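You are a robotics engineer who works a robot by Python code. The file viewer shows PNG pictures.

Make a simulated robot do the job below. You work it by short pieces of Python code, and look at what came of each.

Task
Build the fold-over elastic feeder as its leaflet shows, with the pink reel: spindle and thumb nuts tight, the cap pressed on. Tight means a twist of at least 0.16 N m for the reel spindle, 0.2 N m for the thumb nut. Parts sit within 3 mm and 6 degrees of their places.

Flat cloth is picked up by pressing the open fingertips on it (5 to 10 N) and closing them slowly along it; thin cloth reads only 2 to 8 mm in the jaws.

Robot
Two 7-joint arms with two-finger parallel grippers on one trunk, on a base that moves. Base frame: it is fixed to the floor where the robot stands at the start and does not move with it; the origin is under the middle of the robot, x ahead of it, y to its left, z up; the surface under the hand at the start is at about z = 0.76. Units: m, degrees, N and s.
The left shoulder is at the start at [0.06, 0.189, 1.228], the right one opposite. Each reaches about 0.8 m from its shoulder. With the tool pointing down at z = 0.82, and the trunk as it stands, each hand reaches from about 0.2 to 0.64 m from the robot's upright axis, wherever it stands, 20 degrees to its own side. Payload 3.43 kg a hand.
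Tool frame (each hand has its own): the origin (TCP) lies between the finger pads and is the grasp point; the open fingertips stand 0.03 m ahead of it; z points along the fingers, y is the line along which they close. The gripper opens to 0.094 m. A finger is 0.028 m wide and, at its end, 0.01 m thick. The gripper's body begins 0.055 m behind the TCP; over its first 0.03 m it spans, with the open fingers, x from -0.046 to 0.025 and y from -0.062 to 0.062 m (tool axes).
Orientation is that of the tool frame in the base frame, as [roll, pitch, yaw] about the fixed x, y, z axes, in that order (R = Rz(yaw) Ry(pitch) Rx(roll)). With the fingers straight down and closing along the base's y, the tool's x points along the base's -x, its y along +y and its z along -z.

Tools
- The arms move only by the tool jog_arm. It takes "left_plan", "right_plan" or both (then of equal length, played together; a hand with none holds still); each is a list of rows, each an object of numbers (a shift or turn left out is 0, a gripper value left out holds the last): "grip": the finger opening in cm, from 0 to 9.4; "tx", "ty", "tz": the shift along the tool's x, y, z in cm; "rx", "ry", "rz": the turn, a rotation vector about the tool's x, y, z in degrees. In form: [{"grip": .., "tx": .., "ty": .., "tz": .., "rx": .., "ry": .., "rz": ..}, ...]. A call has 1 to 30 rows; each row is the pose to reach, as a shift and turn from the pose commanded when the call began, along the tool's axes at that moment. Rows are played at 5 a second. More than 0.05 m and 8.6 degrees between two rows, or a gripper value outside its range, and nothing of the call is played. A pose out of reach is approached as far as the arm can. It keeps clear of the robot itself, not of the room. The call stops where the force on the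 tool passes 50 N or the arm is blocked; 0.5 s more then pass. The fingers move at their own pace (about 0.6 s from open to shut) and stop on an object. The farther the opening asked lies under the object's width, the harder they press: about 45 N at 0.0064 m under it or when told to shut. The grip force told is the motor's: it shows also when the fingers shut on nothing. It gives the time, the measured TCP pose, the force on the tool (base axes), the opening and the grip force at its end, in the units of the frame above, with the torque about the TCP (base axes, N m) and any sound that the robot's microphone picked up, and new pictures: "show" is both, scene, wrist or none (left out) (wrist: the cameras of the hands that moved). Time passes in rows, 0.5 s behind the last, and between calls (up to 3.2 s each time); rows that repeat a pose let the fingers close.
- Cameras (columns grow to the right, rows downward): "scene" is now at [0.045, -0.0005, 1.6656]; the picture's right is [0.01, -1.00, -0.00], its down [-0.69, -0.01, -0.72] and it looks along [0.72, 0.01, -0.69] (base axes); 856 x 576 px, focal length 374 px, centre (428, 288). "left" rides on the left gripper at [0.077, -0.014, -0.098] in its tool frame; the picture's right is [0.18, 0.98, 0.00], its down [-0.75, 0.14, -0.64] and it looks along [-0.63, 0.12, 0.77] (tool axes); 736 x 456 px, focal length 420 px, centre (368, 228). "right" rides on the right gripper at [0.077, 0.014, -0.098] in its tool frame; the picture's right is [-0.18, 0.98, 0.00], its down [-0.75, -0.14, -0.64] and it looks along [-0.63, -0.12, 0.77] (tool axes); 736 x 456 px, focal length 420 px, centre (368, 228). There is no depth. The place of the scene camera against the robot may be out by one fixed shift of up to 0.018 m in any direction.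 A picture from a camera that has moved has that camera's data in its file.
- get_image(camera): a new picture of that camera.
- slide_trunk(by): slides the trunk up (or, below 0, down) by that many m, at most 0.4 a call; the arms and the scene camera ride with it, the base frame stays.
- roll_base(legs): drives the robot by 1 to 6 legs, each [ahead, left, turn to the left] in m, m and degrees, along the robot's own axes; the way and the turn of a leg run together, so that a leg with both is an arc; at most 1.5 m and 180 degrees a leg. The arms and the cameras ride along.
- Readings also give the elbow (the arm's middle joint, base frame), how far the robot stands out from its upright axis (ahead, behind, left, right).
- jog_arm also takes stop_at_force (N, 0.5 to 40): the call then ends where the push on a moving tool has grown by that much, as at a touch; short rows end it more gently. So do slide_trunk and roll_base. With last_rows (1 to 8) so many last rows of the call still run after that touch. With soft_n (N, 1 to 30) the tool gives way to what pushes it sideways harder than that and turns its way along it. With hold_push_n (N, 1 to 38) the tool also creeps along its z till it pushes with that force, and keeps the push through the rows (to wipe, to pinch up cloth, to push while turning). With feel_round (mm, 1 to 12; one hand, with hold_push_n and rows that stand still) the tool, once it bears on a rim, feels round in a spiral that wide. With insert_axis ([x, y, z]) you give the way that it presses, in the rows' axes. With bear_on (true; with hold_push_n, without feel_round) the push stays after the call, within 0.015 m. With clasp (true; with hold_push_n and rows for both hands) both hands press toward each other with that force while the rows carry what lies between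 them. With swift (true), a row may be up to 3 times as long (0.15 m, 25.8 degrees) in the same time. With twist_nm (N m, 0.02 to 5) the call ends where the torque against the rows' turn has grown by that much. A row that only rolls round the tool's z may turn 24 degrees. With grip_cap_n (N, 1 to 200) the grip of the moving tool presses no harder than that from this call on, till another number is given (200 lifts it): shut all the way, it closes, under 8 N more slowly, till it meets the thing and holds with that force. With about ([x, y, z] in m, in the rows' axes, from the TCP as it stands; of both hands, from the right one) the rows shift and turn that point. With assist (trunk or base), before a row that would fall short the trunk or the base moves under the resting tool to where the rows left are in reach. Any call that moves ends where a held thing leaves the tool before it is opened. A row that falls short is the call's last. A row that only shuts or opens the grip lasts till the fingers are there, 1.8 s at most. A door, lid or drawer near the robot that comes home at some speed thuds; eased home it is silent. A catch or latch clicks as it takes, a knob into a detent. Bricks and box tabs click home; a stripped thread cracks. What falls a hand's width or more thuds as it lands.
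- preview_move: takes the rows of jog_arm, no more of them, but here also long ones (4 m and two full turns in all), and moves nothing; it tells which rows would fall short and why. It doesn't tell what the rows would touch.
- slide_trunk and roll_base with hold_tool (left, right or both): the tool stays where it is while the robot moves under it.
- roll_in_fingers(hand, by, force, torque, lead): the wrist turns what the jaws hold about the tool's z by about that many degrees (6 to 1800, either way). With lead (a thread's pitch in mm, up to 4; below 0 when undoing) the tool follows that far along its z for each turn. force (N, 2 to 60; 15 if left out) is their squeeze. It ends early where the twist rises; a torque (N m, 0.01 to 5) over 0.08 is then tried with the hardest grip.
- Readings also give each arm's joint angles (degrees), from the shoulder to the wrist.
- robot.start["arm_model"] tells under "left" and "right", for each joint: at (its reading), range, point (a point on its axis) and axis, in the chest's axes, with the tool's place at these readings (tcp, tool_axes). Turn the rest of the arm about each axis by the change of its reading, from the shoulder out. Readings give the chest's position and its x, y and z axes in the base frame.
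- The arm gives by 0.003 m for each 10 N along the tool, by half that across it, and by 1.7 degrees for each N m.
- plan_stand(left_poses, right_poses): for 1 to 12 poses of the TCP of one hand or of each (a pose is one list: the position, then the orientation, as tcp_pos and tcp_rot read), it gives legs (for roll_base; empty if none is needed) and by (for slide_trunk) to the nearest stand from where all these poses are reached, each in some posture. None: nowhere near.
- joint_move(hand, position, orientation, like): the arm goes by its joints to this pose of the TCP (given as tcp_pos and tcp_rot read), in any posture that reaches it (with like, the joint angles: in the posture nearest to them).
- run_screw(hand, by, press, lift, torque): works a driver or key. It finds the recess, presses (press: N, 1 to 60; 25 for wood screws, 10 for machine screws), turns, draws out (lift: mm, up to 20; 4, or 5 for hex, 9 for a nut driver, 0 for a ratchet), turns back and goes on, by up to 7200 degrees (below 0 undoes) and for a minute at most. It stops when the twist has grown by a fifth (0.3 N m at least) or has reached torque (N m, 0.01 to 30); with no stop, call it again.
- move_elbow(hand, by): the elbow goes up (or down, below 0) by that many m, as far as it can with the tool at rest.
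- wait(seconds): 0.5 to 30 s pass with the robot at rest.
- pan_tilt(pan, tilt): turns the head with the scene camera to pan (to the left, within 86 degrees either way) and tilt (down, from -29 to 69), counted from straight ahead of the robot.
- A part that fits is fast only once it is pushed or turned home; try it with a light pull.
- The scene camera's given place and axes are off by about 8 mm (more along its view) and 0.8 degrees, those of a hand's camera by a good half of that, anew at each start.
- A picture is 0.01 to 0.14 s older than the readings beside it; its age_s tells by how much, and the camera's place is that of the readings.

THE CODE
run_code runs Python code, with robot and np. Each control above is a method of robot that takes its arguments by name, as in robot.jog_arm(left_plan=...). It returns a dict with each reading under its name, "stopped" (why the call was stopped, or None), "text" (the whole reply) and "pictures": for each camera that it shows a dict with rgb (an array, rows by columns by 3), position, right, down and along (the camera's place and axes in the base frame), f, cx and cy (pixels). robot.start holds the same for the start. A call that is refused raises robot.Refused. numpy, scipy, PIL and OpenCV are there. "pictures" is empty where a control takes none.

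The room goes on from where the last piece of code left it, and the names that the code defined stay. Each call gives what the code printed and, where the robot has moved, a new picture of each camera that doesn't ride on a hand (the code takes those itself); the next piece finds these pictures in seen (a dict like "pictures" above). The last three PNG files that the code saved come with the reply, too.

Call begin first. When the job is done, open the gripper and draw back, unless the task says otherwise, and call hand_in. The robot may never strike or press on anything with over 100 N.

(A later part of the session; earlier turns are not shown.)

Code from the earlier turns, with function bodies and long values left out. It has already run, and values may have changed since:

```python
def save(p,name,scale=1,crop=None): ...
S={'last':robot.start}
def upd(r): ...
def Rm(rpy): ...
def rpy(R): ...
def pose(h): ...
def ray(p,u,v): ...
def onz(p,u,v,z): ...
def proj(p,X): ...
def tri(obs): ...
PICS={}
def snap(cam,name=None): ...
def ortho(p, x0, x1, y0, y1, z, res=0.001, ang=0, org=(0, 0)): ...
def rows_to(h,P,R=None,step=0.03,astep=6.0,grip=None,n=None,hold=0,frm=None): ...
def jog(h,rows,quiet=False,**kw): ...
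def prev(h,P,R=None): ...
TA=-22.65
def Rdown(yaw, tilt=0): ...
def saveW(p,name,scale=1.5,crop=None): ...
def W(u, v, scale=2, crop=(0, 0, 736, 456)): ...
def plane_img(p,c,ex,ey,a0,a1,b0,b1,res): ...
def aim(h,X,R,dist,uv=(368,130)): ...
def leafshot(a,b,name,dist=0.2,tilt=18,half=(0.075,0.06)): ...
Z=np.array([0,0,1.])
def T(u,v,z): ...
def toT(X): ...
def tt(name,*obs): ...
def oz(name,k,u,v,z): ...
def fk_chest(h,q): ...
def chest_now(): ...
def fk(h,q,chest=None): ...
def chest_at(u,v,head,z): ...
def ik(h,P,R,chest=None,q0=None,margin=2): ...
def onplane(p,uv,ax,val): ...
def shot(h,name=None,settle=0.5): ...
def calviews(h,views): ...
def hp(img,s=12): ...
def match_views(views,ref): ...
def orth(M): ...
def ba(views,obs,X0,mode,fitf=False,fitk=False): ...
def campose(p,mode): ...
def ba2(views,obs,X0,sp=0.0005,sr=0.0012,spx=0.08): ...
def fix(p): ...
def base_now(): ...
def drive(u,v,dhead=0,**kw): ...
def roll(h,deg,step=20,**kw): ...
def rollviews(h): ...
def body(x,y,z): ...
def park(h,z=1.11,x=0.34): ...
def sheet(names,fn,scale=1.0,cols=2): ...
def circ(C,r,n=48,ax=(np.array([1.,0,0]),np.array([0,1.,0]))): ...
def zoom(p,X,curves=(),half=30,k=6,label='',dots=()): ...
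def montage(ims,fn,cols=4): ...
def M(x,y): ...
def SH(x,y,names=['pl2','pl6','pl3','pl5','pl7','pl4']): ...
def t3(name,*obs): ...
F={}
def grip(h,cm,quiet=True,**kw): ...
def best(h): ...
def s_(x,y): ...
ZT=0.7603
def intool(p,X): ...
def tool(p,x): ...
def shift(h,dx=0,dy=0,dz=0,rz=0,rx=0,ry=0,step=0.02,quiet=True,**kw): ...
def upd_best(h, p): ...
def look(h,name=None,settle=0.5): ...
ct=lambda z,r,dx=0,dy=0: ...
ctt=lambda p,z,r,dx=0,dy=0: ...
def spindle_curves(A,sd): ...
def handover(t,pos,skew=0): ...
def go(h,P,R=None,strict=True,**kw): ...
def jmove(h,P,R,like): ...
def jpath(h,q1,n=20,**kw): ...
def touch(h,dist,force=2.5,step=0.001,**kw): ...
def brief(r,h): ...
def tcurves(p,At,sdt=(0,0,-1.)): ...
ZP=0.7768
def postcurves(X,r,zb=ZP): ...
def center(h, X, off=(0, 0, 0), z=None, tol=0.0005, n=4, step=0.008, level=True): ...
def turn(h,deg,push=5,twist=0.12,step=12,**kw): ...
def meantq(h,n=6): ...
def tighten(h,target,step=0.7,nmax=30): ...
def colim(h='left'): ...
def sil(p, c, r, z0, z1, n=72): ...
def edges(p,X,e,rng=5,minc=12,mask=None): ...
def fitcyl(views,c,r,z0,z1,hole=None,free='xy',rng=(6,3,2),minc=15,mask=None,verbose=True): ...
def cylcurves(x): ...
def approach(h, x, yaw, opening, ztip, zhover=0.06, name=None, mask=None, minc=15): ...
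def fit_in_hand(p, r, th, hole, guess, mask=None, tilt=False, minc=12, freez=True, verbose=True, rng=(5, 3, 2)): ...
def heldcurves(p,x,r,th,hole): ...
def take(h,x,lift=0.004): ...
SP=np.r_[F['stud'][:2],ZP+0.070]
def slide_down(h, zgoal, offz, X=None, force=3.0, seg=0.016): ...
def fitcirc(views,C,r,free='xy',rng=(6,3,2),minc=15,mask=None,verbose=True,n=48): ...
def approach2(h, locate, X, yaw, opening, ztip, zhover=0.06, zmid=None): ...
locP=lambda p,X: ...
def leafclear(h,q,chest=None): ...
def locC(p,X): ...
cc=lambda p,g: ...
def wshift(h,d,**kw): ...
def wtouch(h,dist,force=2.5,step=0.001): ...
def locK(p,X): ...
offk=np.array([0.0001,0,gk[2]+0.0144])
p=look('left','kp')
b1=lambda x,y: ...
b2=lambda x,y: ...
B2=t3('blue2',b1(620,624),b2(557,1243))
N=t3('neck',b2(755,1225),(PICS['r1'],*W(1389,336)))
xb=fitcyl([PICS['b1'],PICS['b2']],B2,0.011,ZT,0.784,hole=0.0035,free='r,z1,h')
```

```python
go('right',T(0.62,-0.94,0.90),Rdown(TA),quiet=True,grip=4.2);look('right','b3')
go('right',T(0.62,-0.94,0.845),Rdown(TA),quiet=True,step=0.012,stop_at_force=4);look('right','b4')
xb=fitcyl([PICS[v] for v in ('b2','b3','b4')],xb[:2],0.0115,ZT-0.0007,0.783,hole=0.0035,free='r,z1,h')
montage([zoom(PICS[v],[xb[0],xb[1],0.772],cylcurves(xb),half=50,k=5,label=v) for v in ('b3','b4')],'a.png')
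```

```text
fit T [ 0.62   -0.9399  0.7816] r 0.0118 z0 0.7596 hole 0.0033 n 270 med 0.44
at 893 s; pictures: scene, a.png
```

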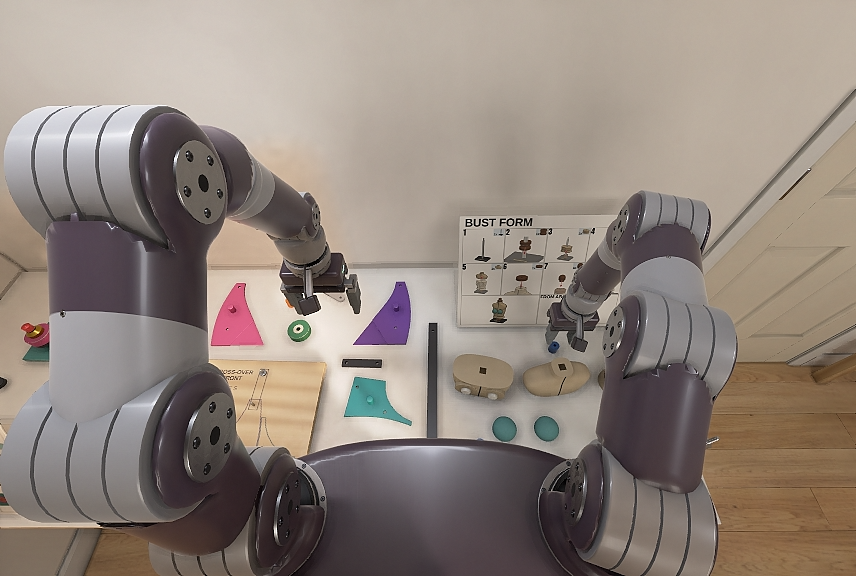

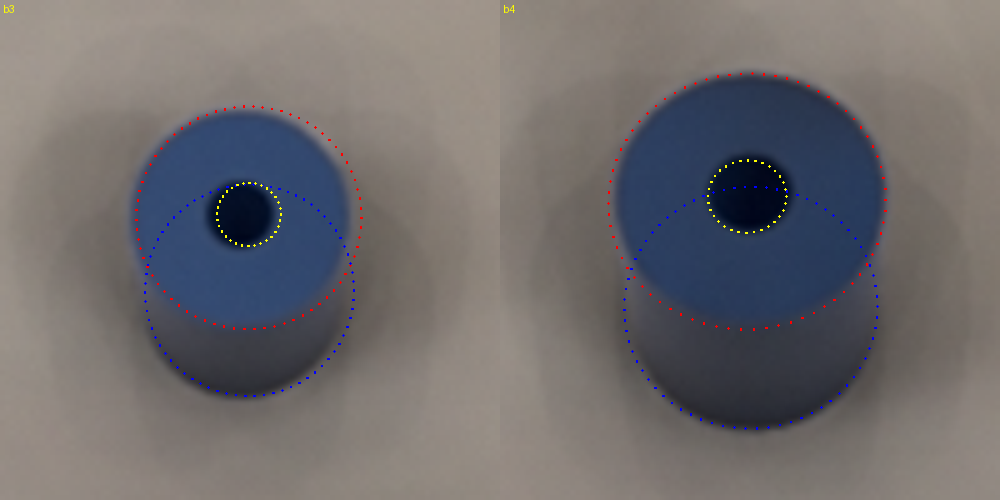

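```python
ZTR=0.7596
for v in ('b3','b4'): xb1=fitcyl([PICS[v]],xb[:2],0.0115,ZTR,0.7835,hole=0.0036,free='r,z1,h')
xb=xb1.copy()
def locR(z0):
    def f(p,X):
        x=fitcyl([p],X[:2],RR_,z0,z0+RH,hole=0.0036,verbose=False);return np.r_[x[:2],z0+RH]
    return f
RR_=0.0115;RH=0.024
p,Xb=approach2('right',locR(ZTR),np.r_[xb[:2],ZTR+RH],TA,4.2,ZTR+0.009,zhover=0.03)
xx=fitcyl([p],Xb[:2],RR_,ZTR,ZTR+RH,hole=0.0036,free='r,z1,h')
montage([zoom(p,Xb-Z*0.012,cylcurves(np.r_[Xb[:2],RR_,ZTR,ZTR+RH,0.0036]),half=80,k=4)],'a.png')
```

```text
fit T [ 0.6194 -0.9388  0.7834] r 0.0114 z0 0.7596 hole 0.0034 n 93 med 0.06
fit T [ 0.6193 -0.94    0.7834] r 0.0114 z0 0.7596 hole 0.0035 n 95 med 0.07
  off mm [0.23 0.28] z 0.8262 tilt [-0.23 -0.14]
  off mm [-0.17  0.17] z 0.8174 tilt [-0.26 -0.11]
  off mm [ 0.36 -0.09] z 0.7992 tilt [ 0.32 -0.03]
final off [ 0.32 -0.12 15.64] z 0.7992343333910565 [0.02, -0.32, -0.26]
fit T [ 0.62   -0.9397  0.7835] r 0.0115 z0 0.7596 hole 0.0035 n 88 med 0.07
at 900 s; pictures: scene, a.png
```

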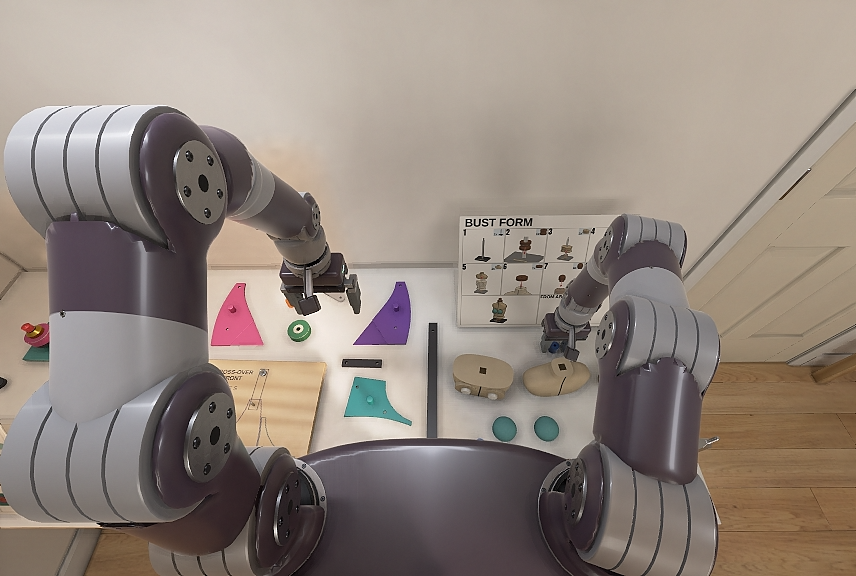

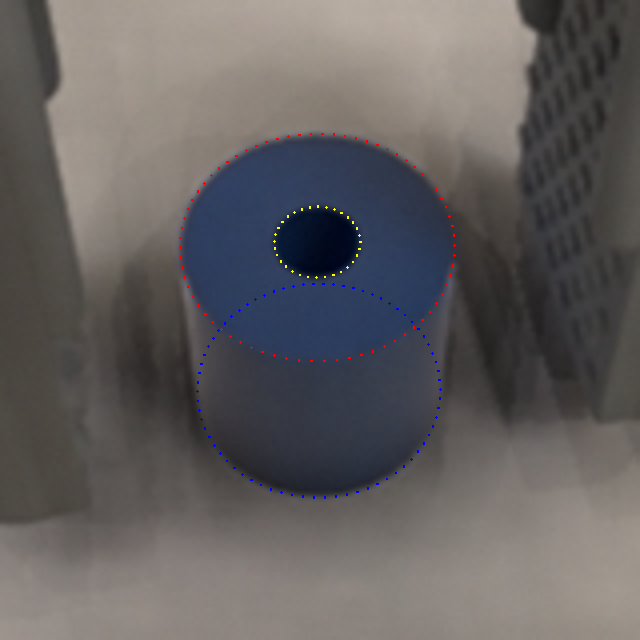

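```python
def take2(h,X,r,th,hole,fn='a.png'):
    grip(h,r*200+0.35);grip(h,0,quiet=False,grip_cap_n=200)
    p=look(h);g=intool(p,X)
    g1=fit_in_hand(p,r,th,hole,g,freez=False);im1=zoom(p,tool(p,g1[:3]+[0,0,th/2]),heldcurves(p,g1,r,th,hole),half=60,k=4)
    shift(h,dz=-0.004,step=0.001)
    shift(h,dz=-0.016,step=0.004,quiet=False)
    p=look(h,None,1.0);g2=fit_in_hand(p,r,th,hole,g1[:3],freez=False);im2=zoom(p,tool(p,g1[:3]+[0,0,th/2]),heldcurves(p,g1,r,th,hole),half=60,k=4)
    montage([im1,im2],fn);return g2[:3]
gB=take2('right',Xb,RR_,RH,0.0035)
assert S['last']['right_gripper_width']>0.019
shift('right',dz=-0.10,step=0.012)
go('right',body(0.36,-0.21,1.06),Rdown(TA),step=0.02,quiet=True)
drive(0.22,-0.43)
p,Xo=approach2('left',locR(ZT),np.r_[F['orange'][:2],ZT+RH],TA,4.2,ZT+0.007,zhover=0.05)
xx=fitcyl([p],Xo[:2],RR_,ZT,ZT+RH,hole=0.0036,free='r,z1,h')
montage([zoom(p,Xo-Z*0.012,cylcurves(np.r_[Xo[:2],RR_,ZT,ZT+RH,0.0036]),half=80,k=4)],'b.png')
```

```text
r t 901.2 T [0.6212, -0.939, 0.7992] rot [180.0, -0.5, 157.4] F [0.3, -1.0, 0.3] Tq [-0.01, 0.02, 0.02] w 0.021 gf 44.9 j7 -16.8  
in hand mm [ 0.01 -0.23 15.35] tilt 0.0 n 67 med 0.31
r t 904.0 T [0.6206, -0.94, 0.8192] rot [180.0, -0.4, 157.4] F [0.5, 0.1, -0.1] Tq [0.03, 0.0, 0.0] w 0.021 gf 45.5 j7 -16.9  
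in hand mm [-0.02 -0.17 15.35] tilt 0.0 n 69 med 0.44
base T [ 0.2181 -0.4291  0.    ] head-TA -0.6500000000000021 stop None chest z 1.2376 []
  off mm [-0.21  0.36] z 0.8265 tilt [-0.07 -0.01]
  off mm [ 0.31 -0.62] z 0.8163 tilt [-0.02  0.01]
  off mm [-0.05  0.47] z 0.7982 tilt [-0.03  0.02]
final off [ 0.03  0.46 13.95] z 0.7982533746658028 [0.4, -0.19, -0.18]
fit T [ 0.7643 -0.2372  0.784 ] r 0.0114 z0 0.7603 hole 0.0035 n 90 med 0.07
at 920 s; pictures: scene, a.png, b.png
```

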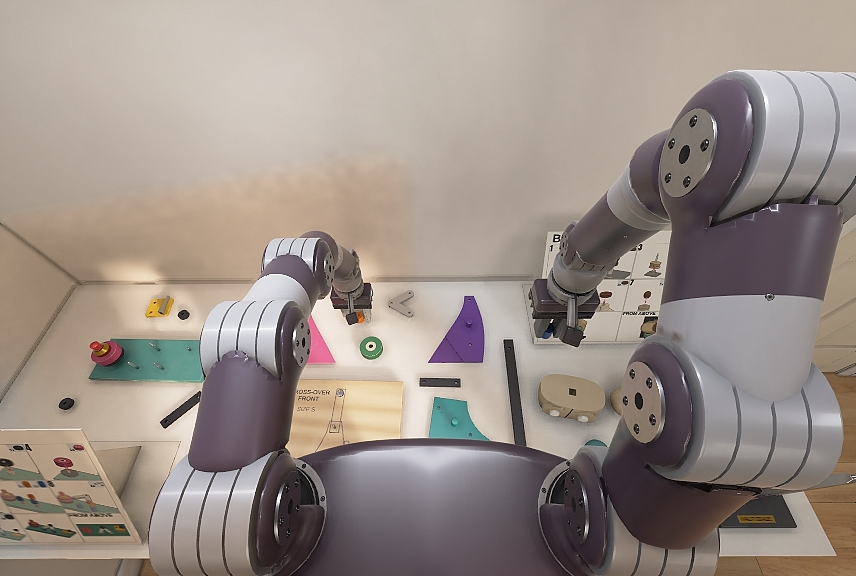

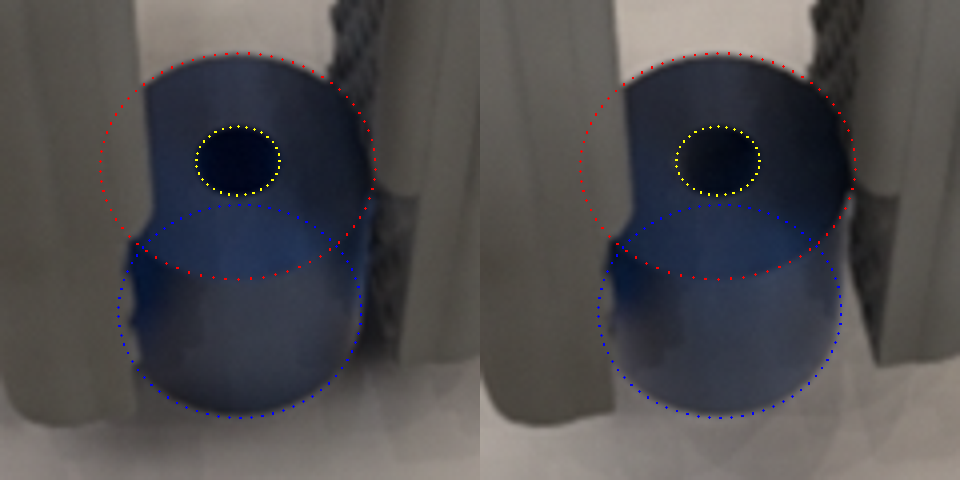

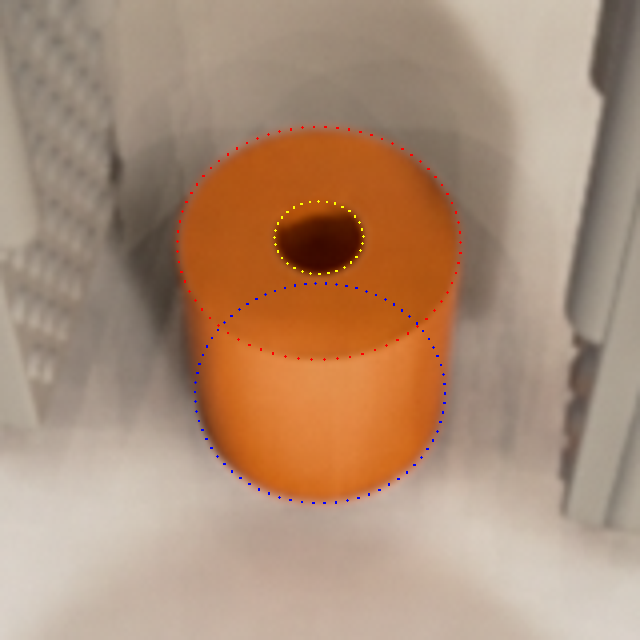

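```python
gO=take2('left',Xo,RR_,RH,0.0035)
assert S['last']['left_gripper_width']>0.019
shift('left',dz=-0.06,step=0.012)
go('left',body(0.42,0.19,1.05),Rdown(TA),step=0.02,quiet=True)
drive(0.205,0.14)
print(S['last']['right_gripper_width'],S['last']['stands out'])
go('left',T(0.66,0.28,0.98),Rdown(TA),step=0.02,quiet=True)
go('left',np.r_[F['B'][:2],0.895],Rdown(TA+80),step=0.015,quiet=True);look('left','B1')
go('left',np.r_[F['B'][:2],0.895],Rdown(TA),step=0.015,quiet=True);look('left','B2')
montage([zoom(PICS[v],F['B']-Z*0.01,postcurves(F['B'],0.003),half=30,k=8,label=v,dots=[F['B']]) for v in ('B1','B2','pl3','pl5','pl7','pl6')],'b.png',3)
```

```text
l t 921.5 T [0.7635, -0.2384, 0.7982] rot [180.0, -0.1, 157.3] F [0.1, -0.4, 0.8] Tq [0.03, 0.0, -0.04] w 0.0215 gf 45.4 j7 -0.6  
in hand mm [-0.26  0.01 13.87] tilt 0.0 n 66 med 0.29
l t 924.2 T [0.7642, -0.2382, 0.8194] rot [180.0, -0.1, 157.3] F [0.2, 0.3, -0.4] Tq [-0.01, 0.0, 0.01] w 0.0215 gf 45.3 j7 -0.6  
in hand mm [-0.2  -0.02 13.87] tilt 0.0 n 59 med 0.31
base T [0.204  0.1395 0.    ] head-TA -0.3500000000000014 stop None chest z 1.2371 []
0.021 [0.468, 0.261, 0.254, 0.267]
at 941 s; pictures: scene, a.png, b.png
```

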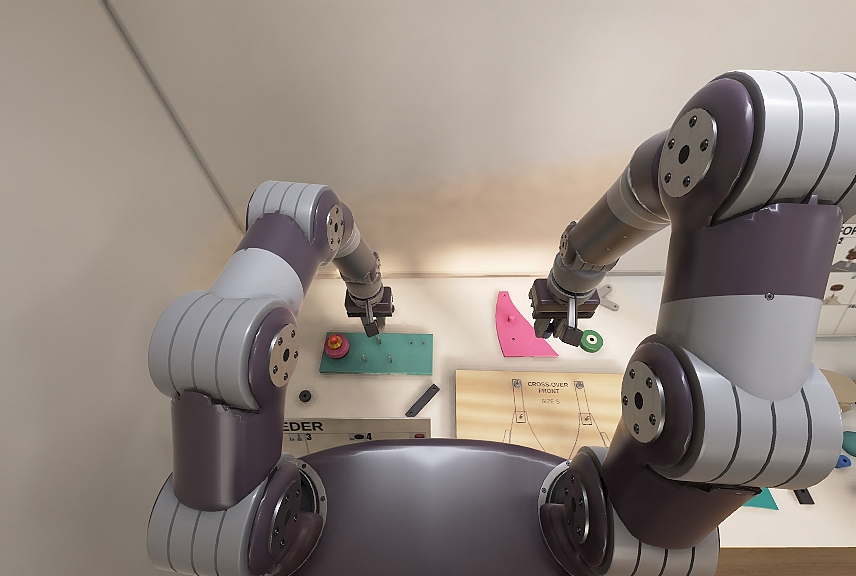

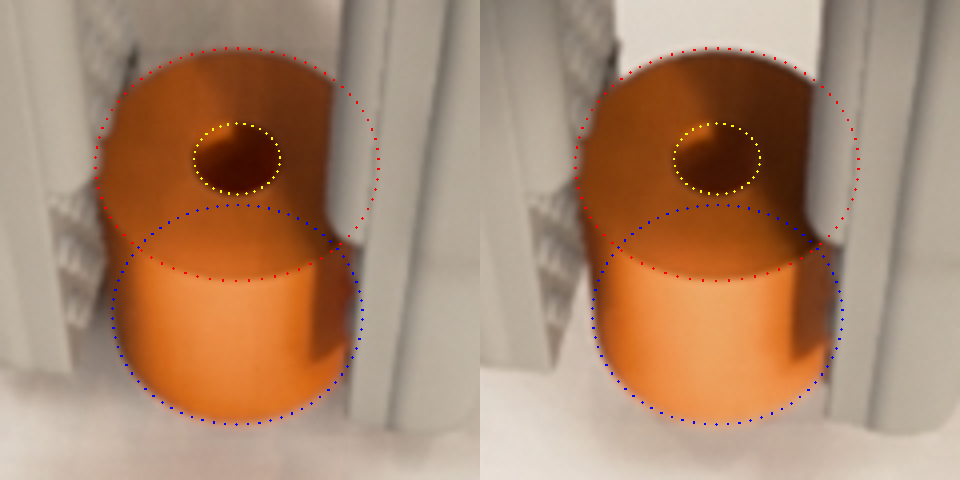

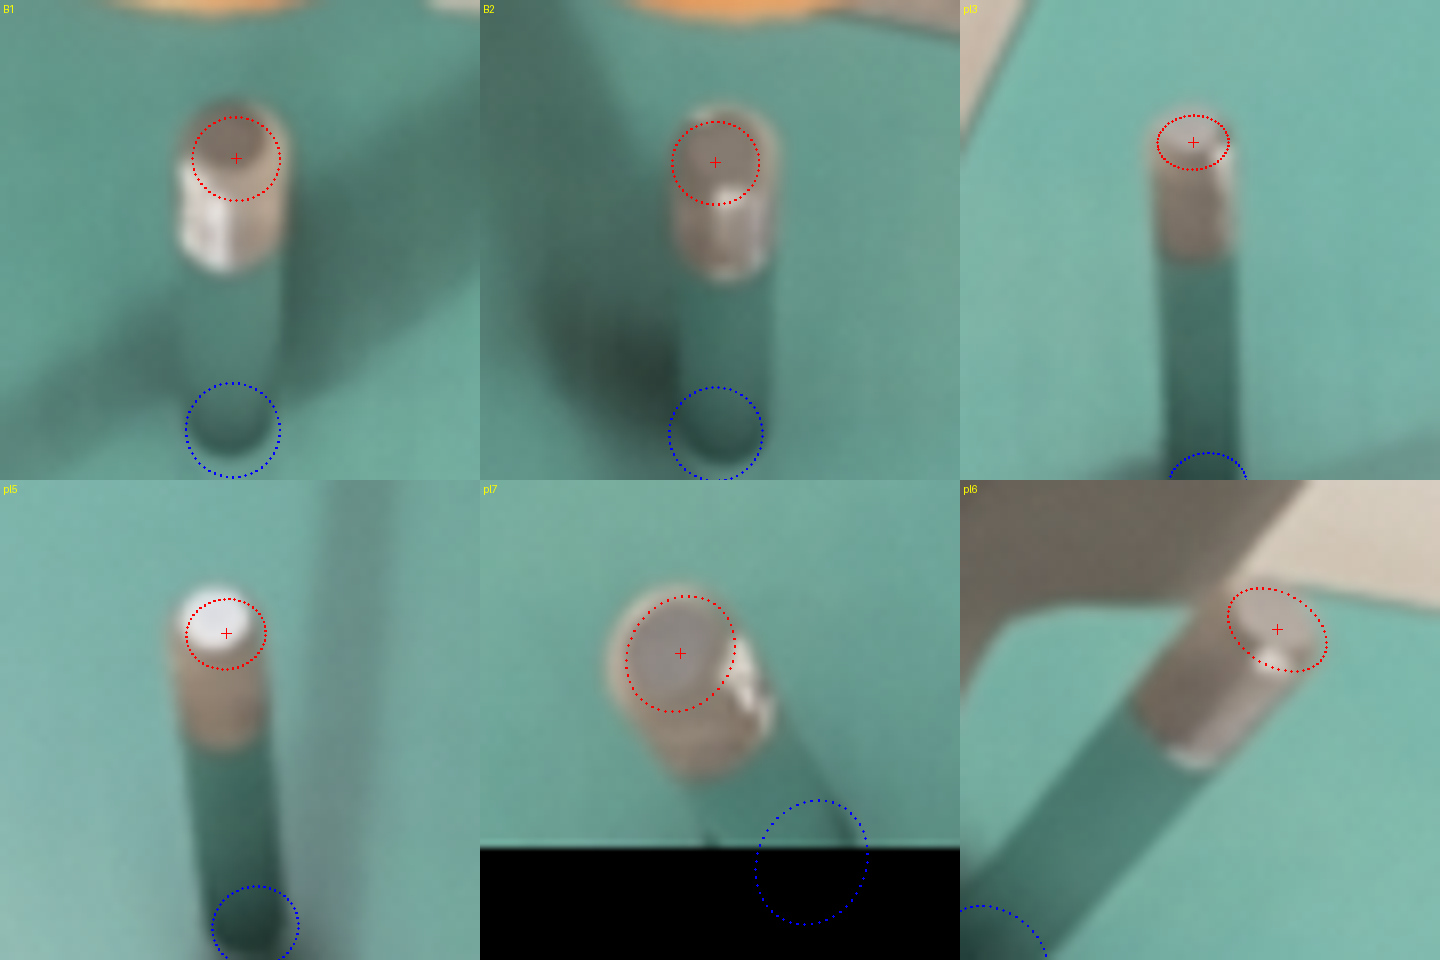

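```python
vs=('B1','B2','pl3','pl5','pl7','pl6')
F['B']=t3('B',*[(PICS[v],*M(*xy)) for v,xy in zip(vs,((230,136),(722,150),(1190,134),(215,621),(673,647),(1276,623)))])
def put_on(h,X,g,th,zgoal,first=0.012):
    off=np.array([g[0],g[1],g[2]+th])
    p=center(h,X,off,z=X[2]+off[2]+0.003,tol=0.0005,n=4)
    r=touch(h,first,3.5,0.0007)
    p=look(h);print('bottom',round(p['P'][2]-off[2],4),'tip',round(X[2],4),S['last'][h+'_mean force'],np.round(intool(p,X)-g,4))
    if not r['stopped']: p=slide_down(h,zgoal,off[2],force=4.5,seg=0.016)
    return p
p=put_on('left',F['B'],gO,RH,ZP)
montage([zoom(p,tool(p,gO+[0,0,0.012]),heldcurves(p,gO,RR_,RH,0.0035),half=80,k=4)],'a.png')
```

```text
B T [0.67   0.2653 0.8185] [[-0.9, -1.4], [1.0, -0.3], [-0.2, 0.3], [-1.4, -0.5], [-0.1, -0.1], [-1.2, 0.8]]
centre err mm [ 0.24 -0.06] z 0.8599 tilt 0.27 iters 3
l t 950.1 T [0.6704, 0.2656, 0.8473] rot [180.0, -0.1, 157.7] F [1.0, -1.1, 0.7] Tq [-0.04, -0.05, -0.03] w 0.0215 gf 44.6 j7 8.4  
bottom 0.8098 tip 0.8185 [0.87, -0.94, 0.59] [ 0.0003 -0.0002  0.0153]
  bottom 0.8098 F [ 0.57 -1.24  0.31]
l t 952.7 T [0.6702, 0.2656, 0.8447] rot [180.0, -0.2, 157.7] F [-0.1, -2.3, 0.2] Tq [-0.07, -0.01, -0.01] w 0.0215 gf 45.1 j7 8.1 | STOP: stopped in row 4 (left hand): the force on the tool changed by as much as was asked; the commanded pose now li 
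end bottom 0.8063 goal 0.7768 [-0.25, -2.53, 0.33]
at 953 s; pictures: scene, a.png
```

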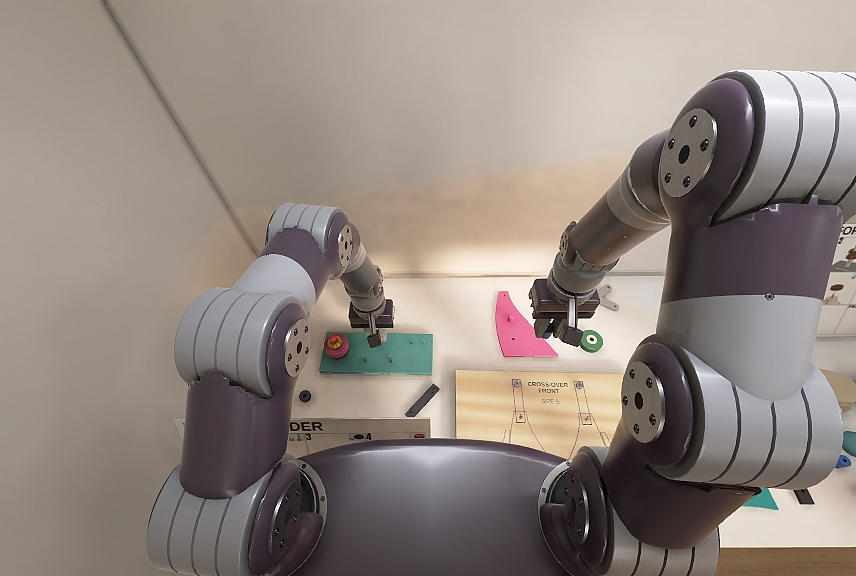

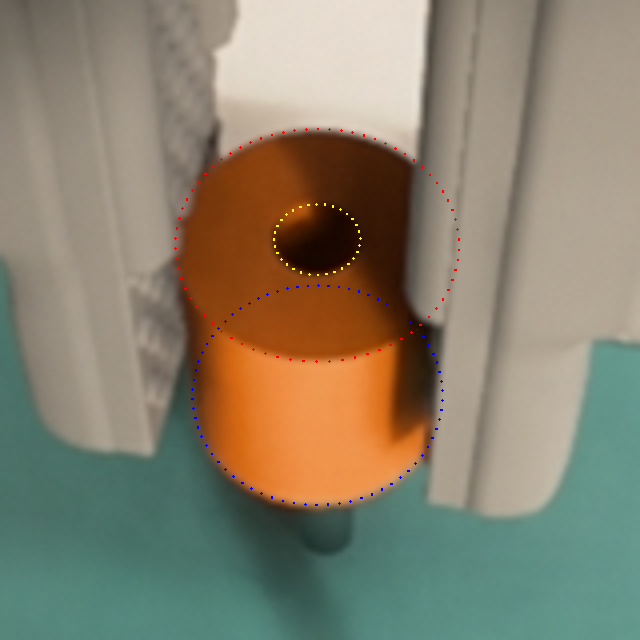

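```python
def slide_down(h,zgoal,offz,force=4.5,seg=0.014,tries=10):
    stops=0
    for i in range(tries):
        p=look(h);zb=p['P'][2]-offz;f=np.array(S['last'][h+'_mean force']);left=zb-zgoal
        print('  bottom',round(zb,4),'F',f)
        if stops and left<0.0012: break
        if stops>=3: break
        if np.hypot(*f[:2])>0.9:
            lat=p['R'].T@np.r_[f[:2],0];m=np.linalg.norm(lat);lat*=(0.0003+0.00015*m)/m
            shift(h,lat[0],lat[1],0)
        last=left<seg
        n=int(np.ceil(((left+0.003) if last else min(seg,left-0.004))/(0.0008 if last else 0.0015)))
        dist=(left+0.003) if last else min(seg,left-0.004)
        r=jog(h,[dict(tz=100*dist*(k+1)/n) for k in range(n)],quiet=True,stop_at_force=force)
        if r['stopped'] or last: stops+=1
    print('end bottom',round(p['P'][2]-offz,4),'goal',zgoal,S['last'][h+'_mean force']);return p
p=slide_down('left',ZP,gO[2]+RH)
saveW(p,'a.png',1.5)
```

```text
bottom 0.8063 F [-0.38 -2.25  0.01]
l t 955.3 T [0.67, 0.2653, 0.8447] rot [179.9, -0.2, 157.7] F [0.2, -0.2, 0.3] Tq [-0.02, -0.03, 0.02] w 0.0215 gf 44.7 j7 8.6 | STOP: stopped in row 3 (left hand): the force on the tool changed by as much as was asked; the commanded pose now li 
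  bottom 0.8063 F [ 0.32 -0.04  0.22]
l t 956.9 T [0.67, 0.2652, 0.8447] rot [179.9, -0.2, 157.7] F [-0.1, -1.7, -1.4] Tq [-0.01, -0.04, -0.01] w 0.0215 gf 44.7 j7 8.6 | STOP: stopped in row 3 (left hand): the force on the tool changed by as much as was asked; the commanded pose now li 
  bottom 0.8066 F [ 0.4 -0.3 -0.1]
l t 958.5 T [0.6699, 0.265, 0.8447] rot [179.9, -0.2, 157.7] F [0.3, -0.6, -0.2] Tq [0.01, -0.04, -0.01] w 0.0215 gf 45.6 j7 8.6 | STOP: stopped in row 3 (left hand): the force on the tool changed by as much as was asked; the commanded pose now li 
  bottom 0.8066 F [-0.04 -0.24 -0.04]
end bottom 0.8066 goal 0.7768 [-0.04, -0.24, -0.04]
at 959 s; pictures: scene, a.png
```

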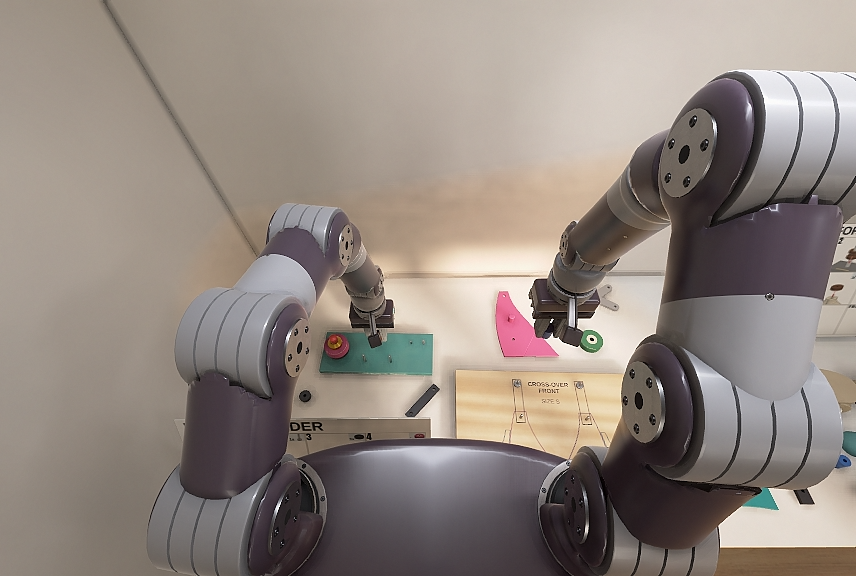

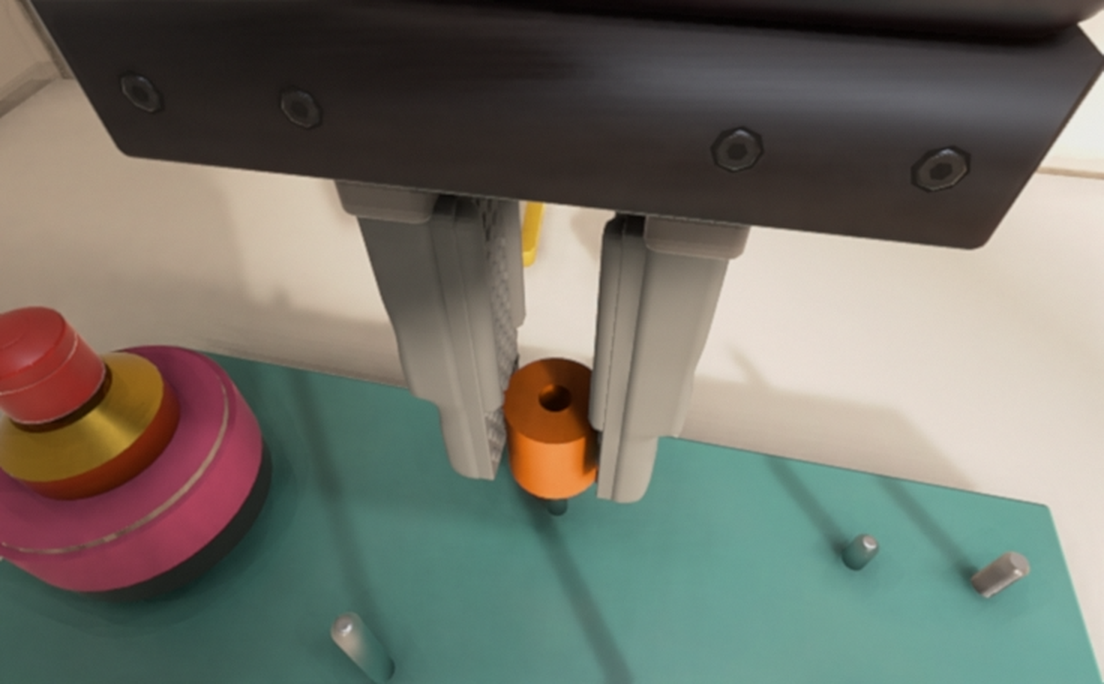

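```python
zt=p['P'][2]-ZP
axb=tool(p,[gO[0],gO[1],zt])
montage([zoom(p,axb,[circ(axb,0.003),circ(axb,0.0035)]+heldcurves(p,gO,RR_,RH,0.0035),half=30,k=12,dots=[axb])],'a.png')
print(intool(p,np.r_[F['B'][:2],ZP]),gO,np.round(p['R'][2,:2]*57.3,2))
```

```text
[-0.     -0.0002  0.0677] [-0.0002 -0.      0.0139] [0.21 0.14]
at 959 s; pictures: a.png
```

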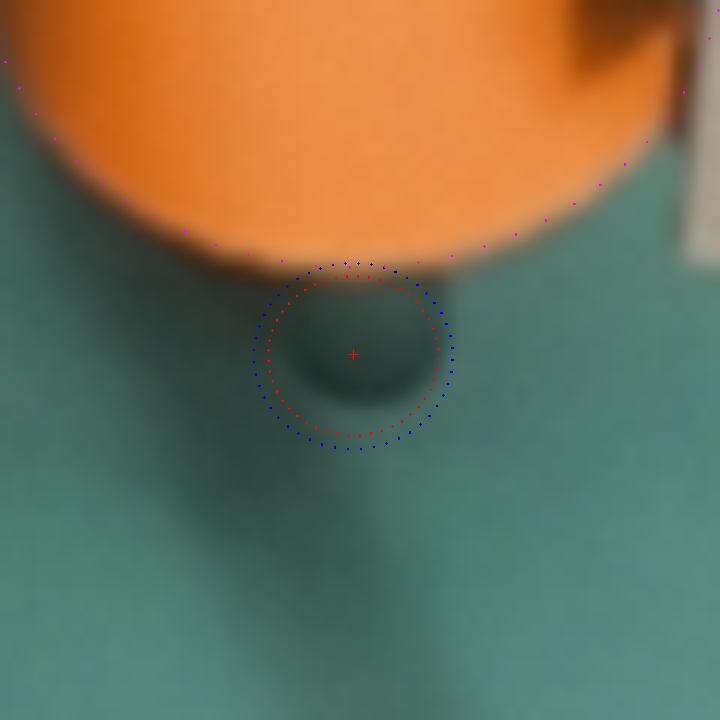

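```python
shift('left',-0.0004,-0.0005,-0.0008)
p=look('left');print(S['last']['left_mean force'])
r=touch('left',0.006,4.5,0.0006)
p=look('left');print(p['P'][2]-gO[2]-RH,S['last']['left_mean force'])
if not r['stopped']: p=slide_down('left',ZP,gO[2]+RH)
saveW(p,'a.png',1.5)
```

```text
[-0.06, -0.1, -0.6]
l t 962.4 T [0.67, 0.2645, 0.8384] rot [179.9, -0.2, 157.7] F [-0.3, 0.1, -0.2] Tq [0.02, -0.02, -0.02] w 0.0215 gf 45.3 j7 8.7  
0.8009564715340619 [0.25, 0.17, -0.26]
  bottom 0.801 F [-0.01 -0.24 -0.09]
  bottom 0.7862 F [ 0.2  -0.02 -0.6 ]
l t 970.4 T [0.6704, 0.2641, 0.8139] rot [179.9, -0.2, 157.7] F [0.0, -0.5, 0.3] Tq [0.01, 0.03, -0.02] w 0.0215 gf 45.1 j7 8.7 | STOP: stopped in row 16 (left hand): the force on the tool changed by as much as was asked; the commanded pose now l 
  bottom 0.7766 F [-0.03  0.01 -0.02]
end bottom 0.7766 goal 0.7768 [-0.03, 0.01, -0.02]
at 971 s; pictures: scene, a.png
```

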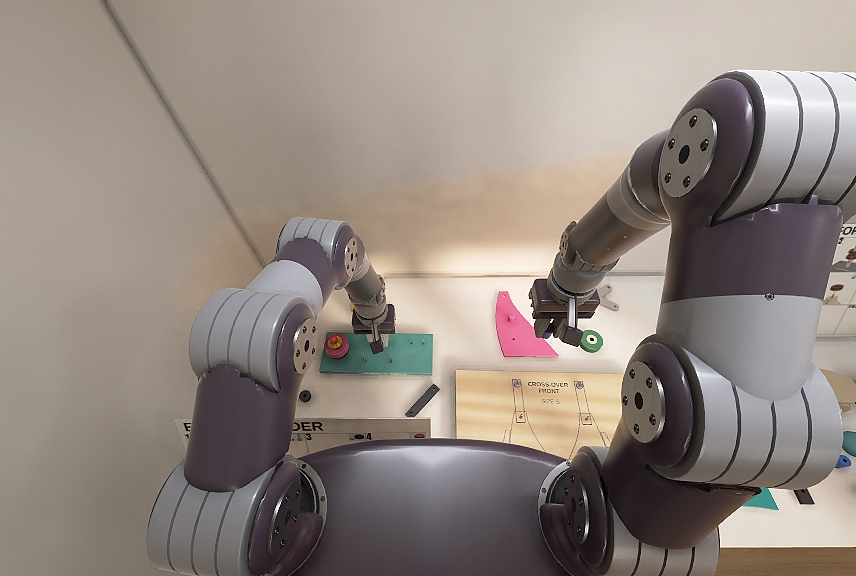

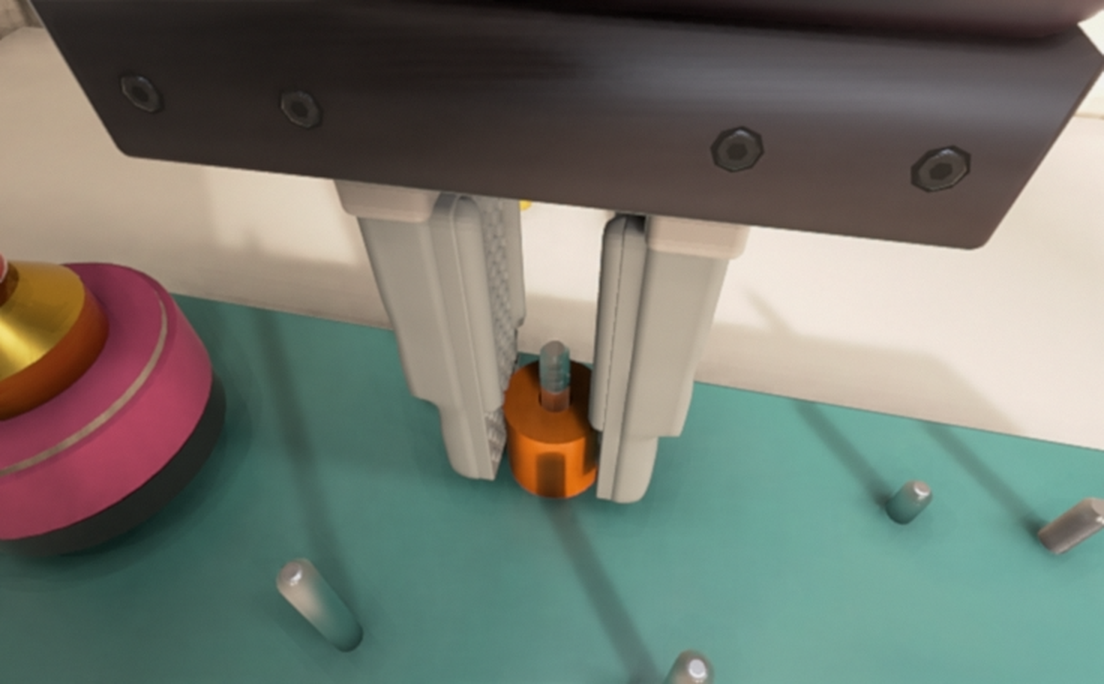

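```python
Bt=tool(p,gO);print(toT(Bt))
grip('left',3.6)
shift('left',dz=-0.06,step=0.012)
p=look('left','oz');xo=fitcyl([p],Bt[:2],RR_,ZP,ZP+RH)
go('left',T(0.65,0.33,0.98),Rdown(TA),quiet=True)
go('left',body(0.38,0.27,1.10),Rdown(TA),quiet=True)
go('right',T(0.62,0.15,1.0),Rdown(TA+45),step=0.02,quiet=True)
go('right',np.r_[F['L'][:2],0.893],Rdown(TA),step=0.015,quiet=True);look('right','L1')
go('right',np.r_[F['L'][:2],0.893],Rdown(TA+90),step=0.015,quiet=True);p=look('right','L2')
print(S['last']['right_joint angles'],leafclear('right',S['last']['right_joint angles']))
g=fit_in_hand(p,RR_,RH,0.0035,gB,freez=False)
vs=('L1','L2','pl2','pl3','pl5','pl6')
montage([zoom(PICS[v],F['L']-Z*0.005,postcurves(F['L'],0.003),half=20,k=10,label=v,dots=[F['L']]) for v in vs],'b.png',3)
```

```text
[0.6704 0.2645 0.8006]
fit T [0.67   0.2641 0.8008] r 0.0115 z0 0.7768 hole 0.0 n 72 med 0.27
[-45.3, 68.9, 8.5, 65.7, -0.8, 36.6, -44.2] [0.275 0.258 0.198 0.198]
in hand mm [-0.03 -0.22 15.35] tilt 0.0 n 67 med 0.17
at 988 s; pictures: scene, b.png
```

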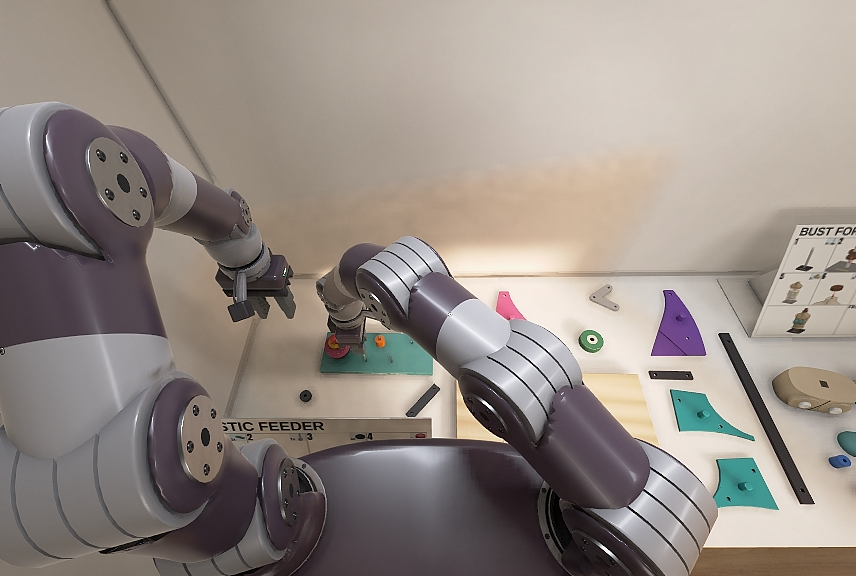

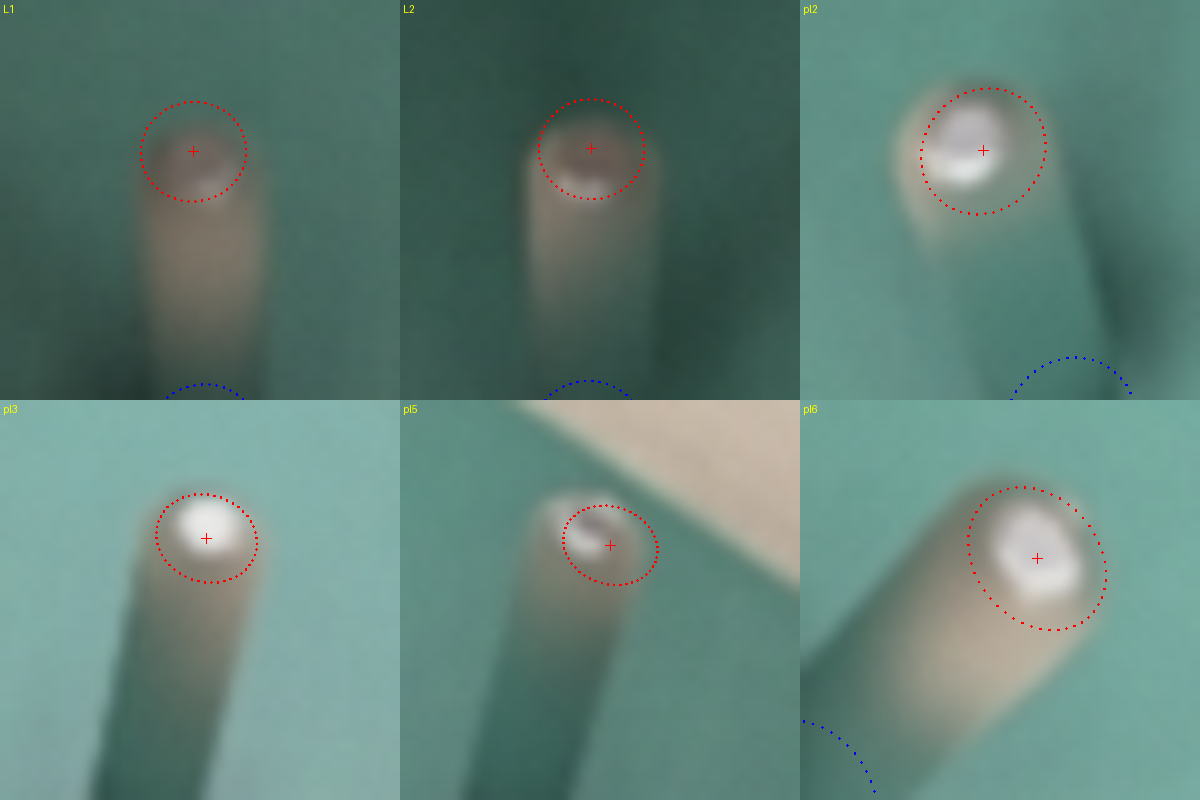

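```python
Lr=t3('L',(PICS['L1'],*M(200,163)),(PICS['L2'],*M(592,155)))
XL=np.r_[Lr[:2],0.8125]
gB=np.array([0.0,-0.0002,0.01535])
p=put_on('right',XL,gB,RH,ZP-0.0006)
saveW(p,'a.png',1.5)
```

```text
L T [0.6209 0.2986 0.8117] [[0.3, 0.3], [0.3, -0.3]]
centre err mm [0.43 0.05] z 0.8544 tilt 0.17 iters 3
r t 997.4 T [0.6192, 0.2987, 0.8432] rot [-179.9, 0.1, -113.0] F [-0.4, -0.3, -1.2] Tq [-0.02, 0.0, 0.02] w 0.021 gf 45.3 j7 -45.4  
bottom 0.8036 tip 0.8125 [0.2, -0.74, 0.4] [ 0.0001 -0.0007  0.0151]
  bottom 0.8036 F [-0.12 -0.36 -0.61]
  bottom 0.7869 F [ 0.05  0.04 -0.15]
r t 1006.0 T [0.62, 0.299, 0.8148] rot [-179.9, 0.1, -113.0] F [0.9, -0.4, 0.2] Tq [-0.02, -0.07, -0.02] w 0.021 gf 44.8 j7 -45.4 | STOP: stopped in row 18 (right hand): the force on the tool changed by as much as was asked; the commanded pose now  
  bottom 0.7756 F [ 0.5  -0.14  0.38]
end bottom 0.7756 goal 0.7762 [0.5, -0.14, 0.38]
at 1006 s; pictures: scene, a.png
```

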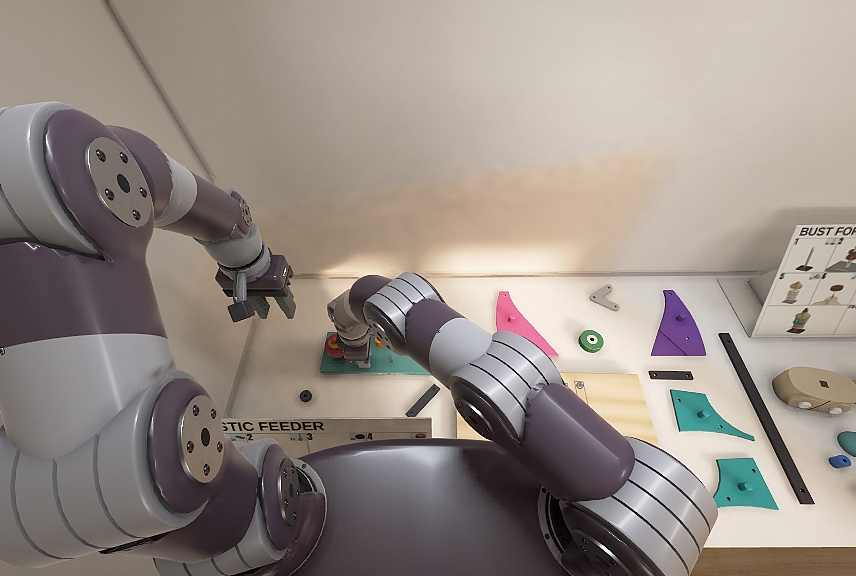

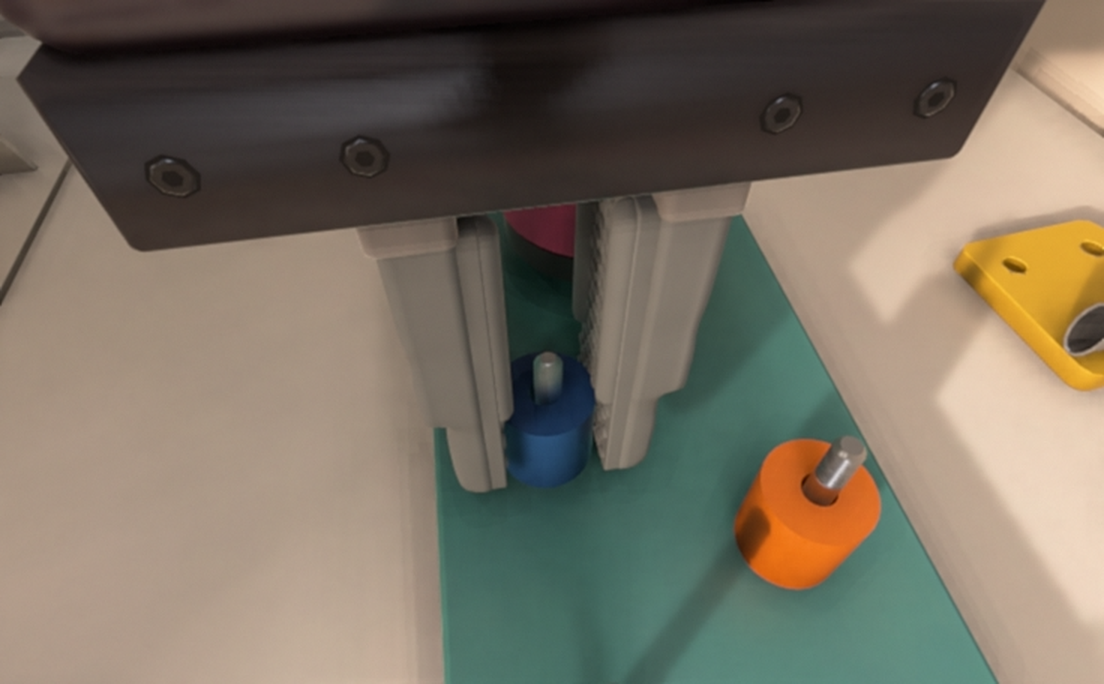

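```python
Lt=tool(p,gB);print(toT(Lt))
grip('right',3.4)
shift('right',dz=-0.065,step=0.012)
p=look('right','lz');xl_=fitcyl([p],Lt[:2],RR_,ZP-0.0006,ZP-0.0006+RH)
go('right',T(0.62,0.15,1.0),Rdown(TA+45),quiet=True)
go('right',body(0.38,-0.20,1.06),Rdown(TA),quiet=True)
go('left',body(0.38,0.20,1.10),Rdown(TA),quiet=True,grip=9.4)
drive(-0.06,-0.53)
go('right',np.r_[F['blue1'][:2],0.90],Rdown(TA),quiet=True,grip=4.2);p=look('right','b5');saveW(p,'b.png',1.2)
print(S['last']['right_joint angles'])
p,Xb=approach2('right',locR(ZTR),np.r_[F['blue1'][:2],ZTR+RH],TA,4.2,ZTR+0.008,zhover=0.04)
xx=fitcyl([p],Xb[:2],RR_,ZTR,ZTR+RH,hole=0.0036,free='r,z1,h')
montage([zoom(p,Xb-Z*0.012,cylcurves(np.r_[Xb[:2],RR_,ZTR,ZTR+RH,0.0036]),half=80,k=4)],'a.png')
```

```text
[0.621  0.2991 0.7996]
fit T [0.6204 0.2981 0.8002] r 0.0115 z0 0.7762 hole 0.0 n 71 med 0.11
base T [-0.0614 -0.5327  0.    ] head-TA -0.25 stop None chest z 1.237 []
[1.5, 48.1, 24.9, 91.0, -0.1, 15.9, -1.7]
  off mm [-0.69  0.3 ] z 0.8262 tilt [ 0.03 -0.03]
  off mm [ 0.84 -0.67] z 0.818 tilt [-0.03 -0.02]
  off mm [-0.83  0.17] z 0.7976 tilt [-0.04 -0.03]
  off mm [0.94 0.4 ] z 0.7963 tilt [-0.02 -0.05]
  off mm [-0.12  0.3 ] z 0.7969 tilt [-0.03 -0.05]
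final off [-0.12  0.3  13.31] z 0.796906423811768 [0.04, -0.23, 0.11]
fit T [ 0.3859 -0.7323  0.7836] r 0.0113 z0 0.7596 hole 0.0035 n 87 med 0.04
at 1029 s; pictures: scene, b.png, a.png
```

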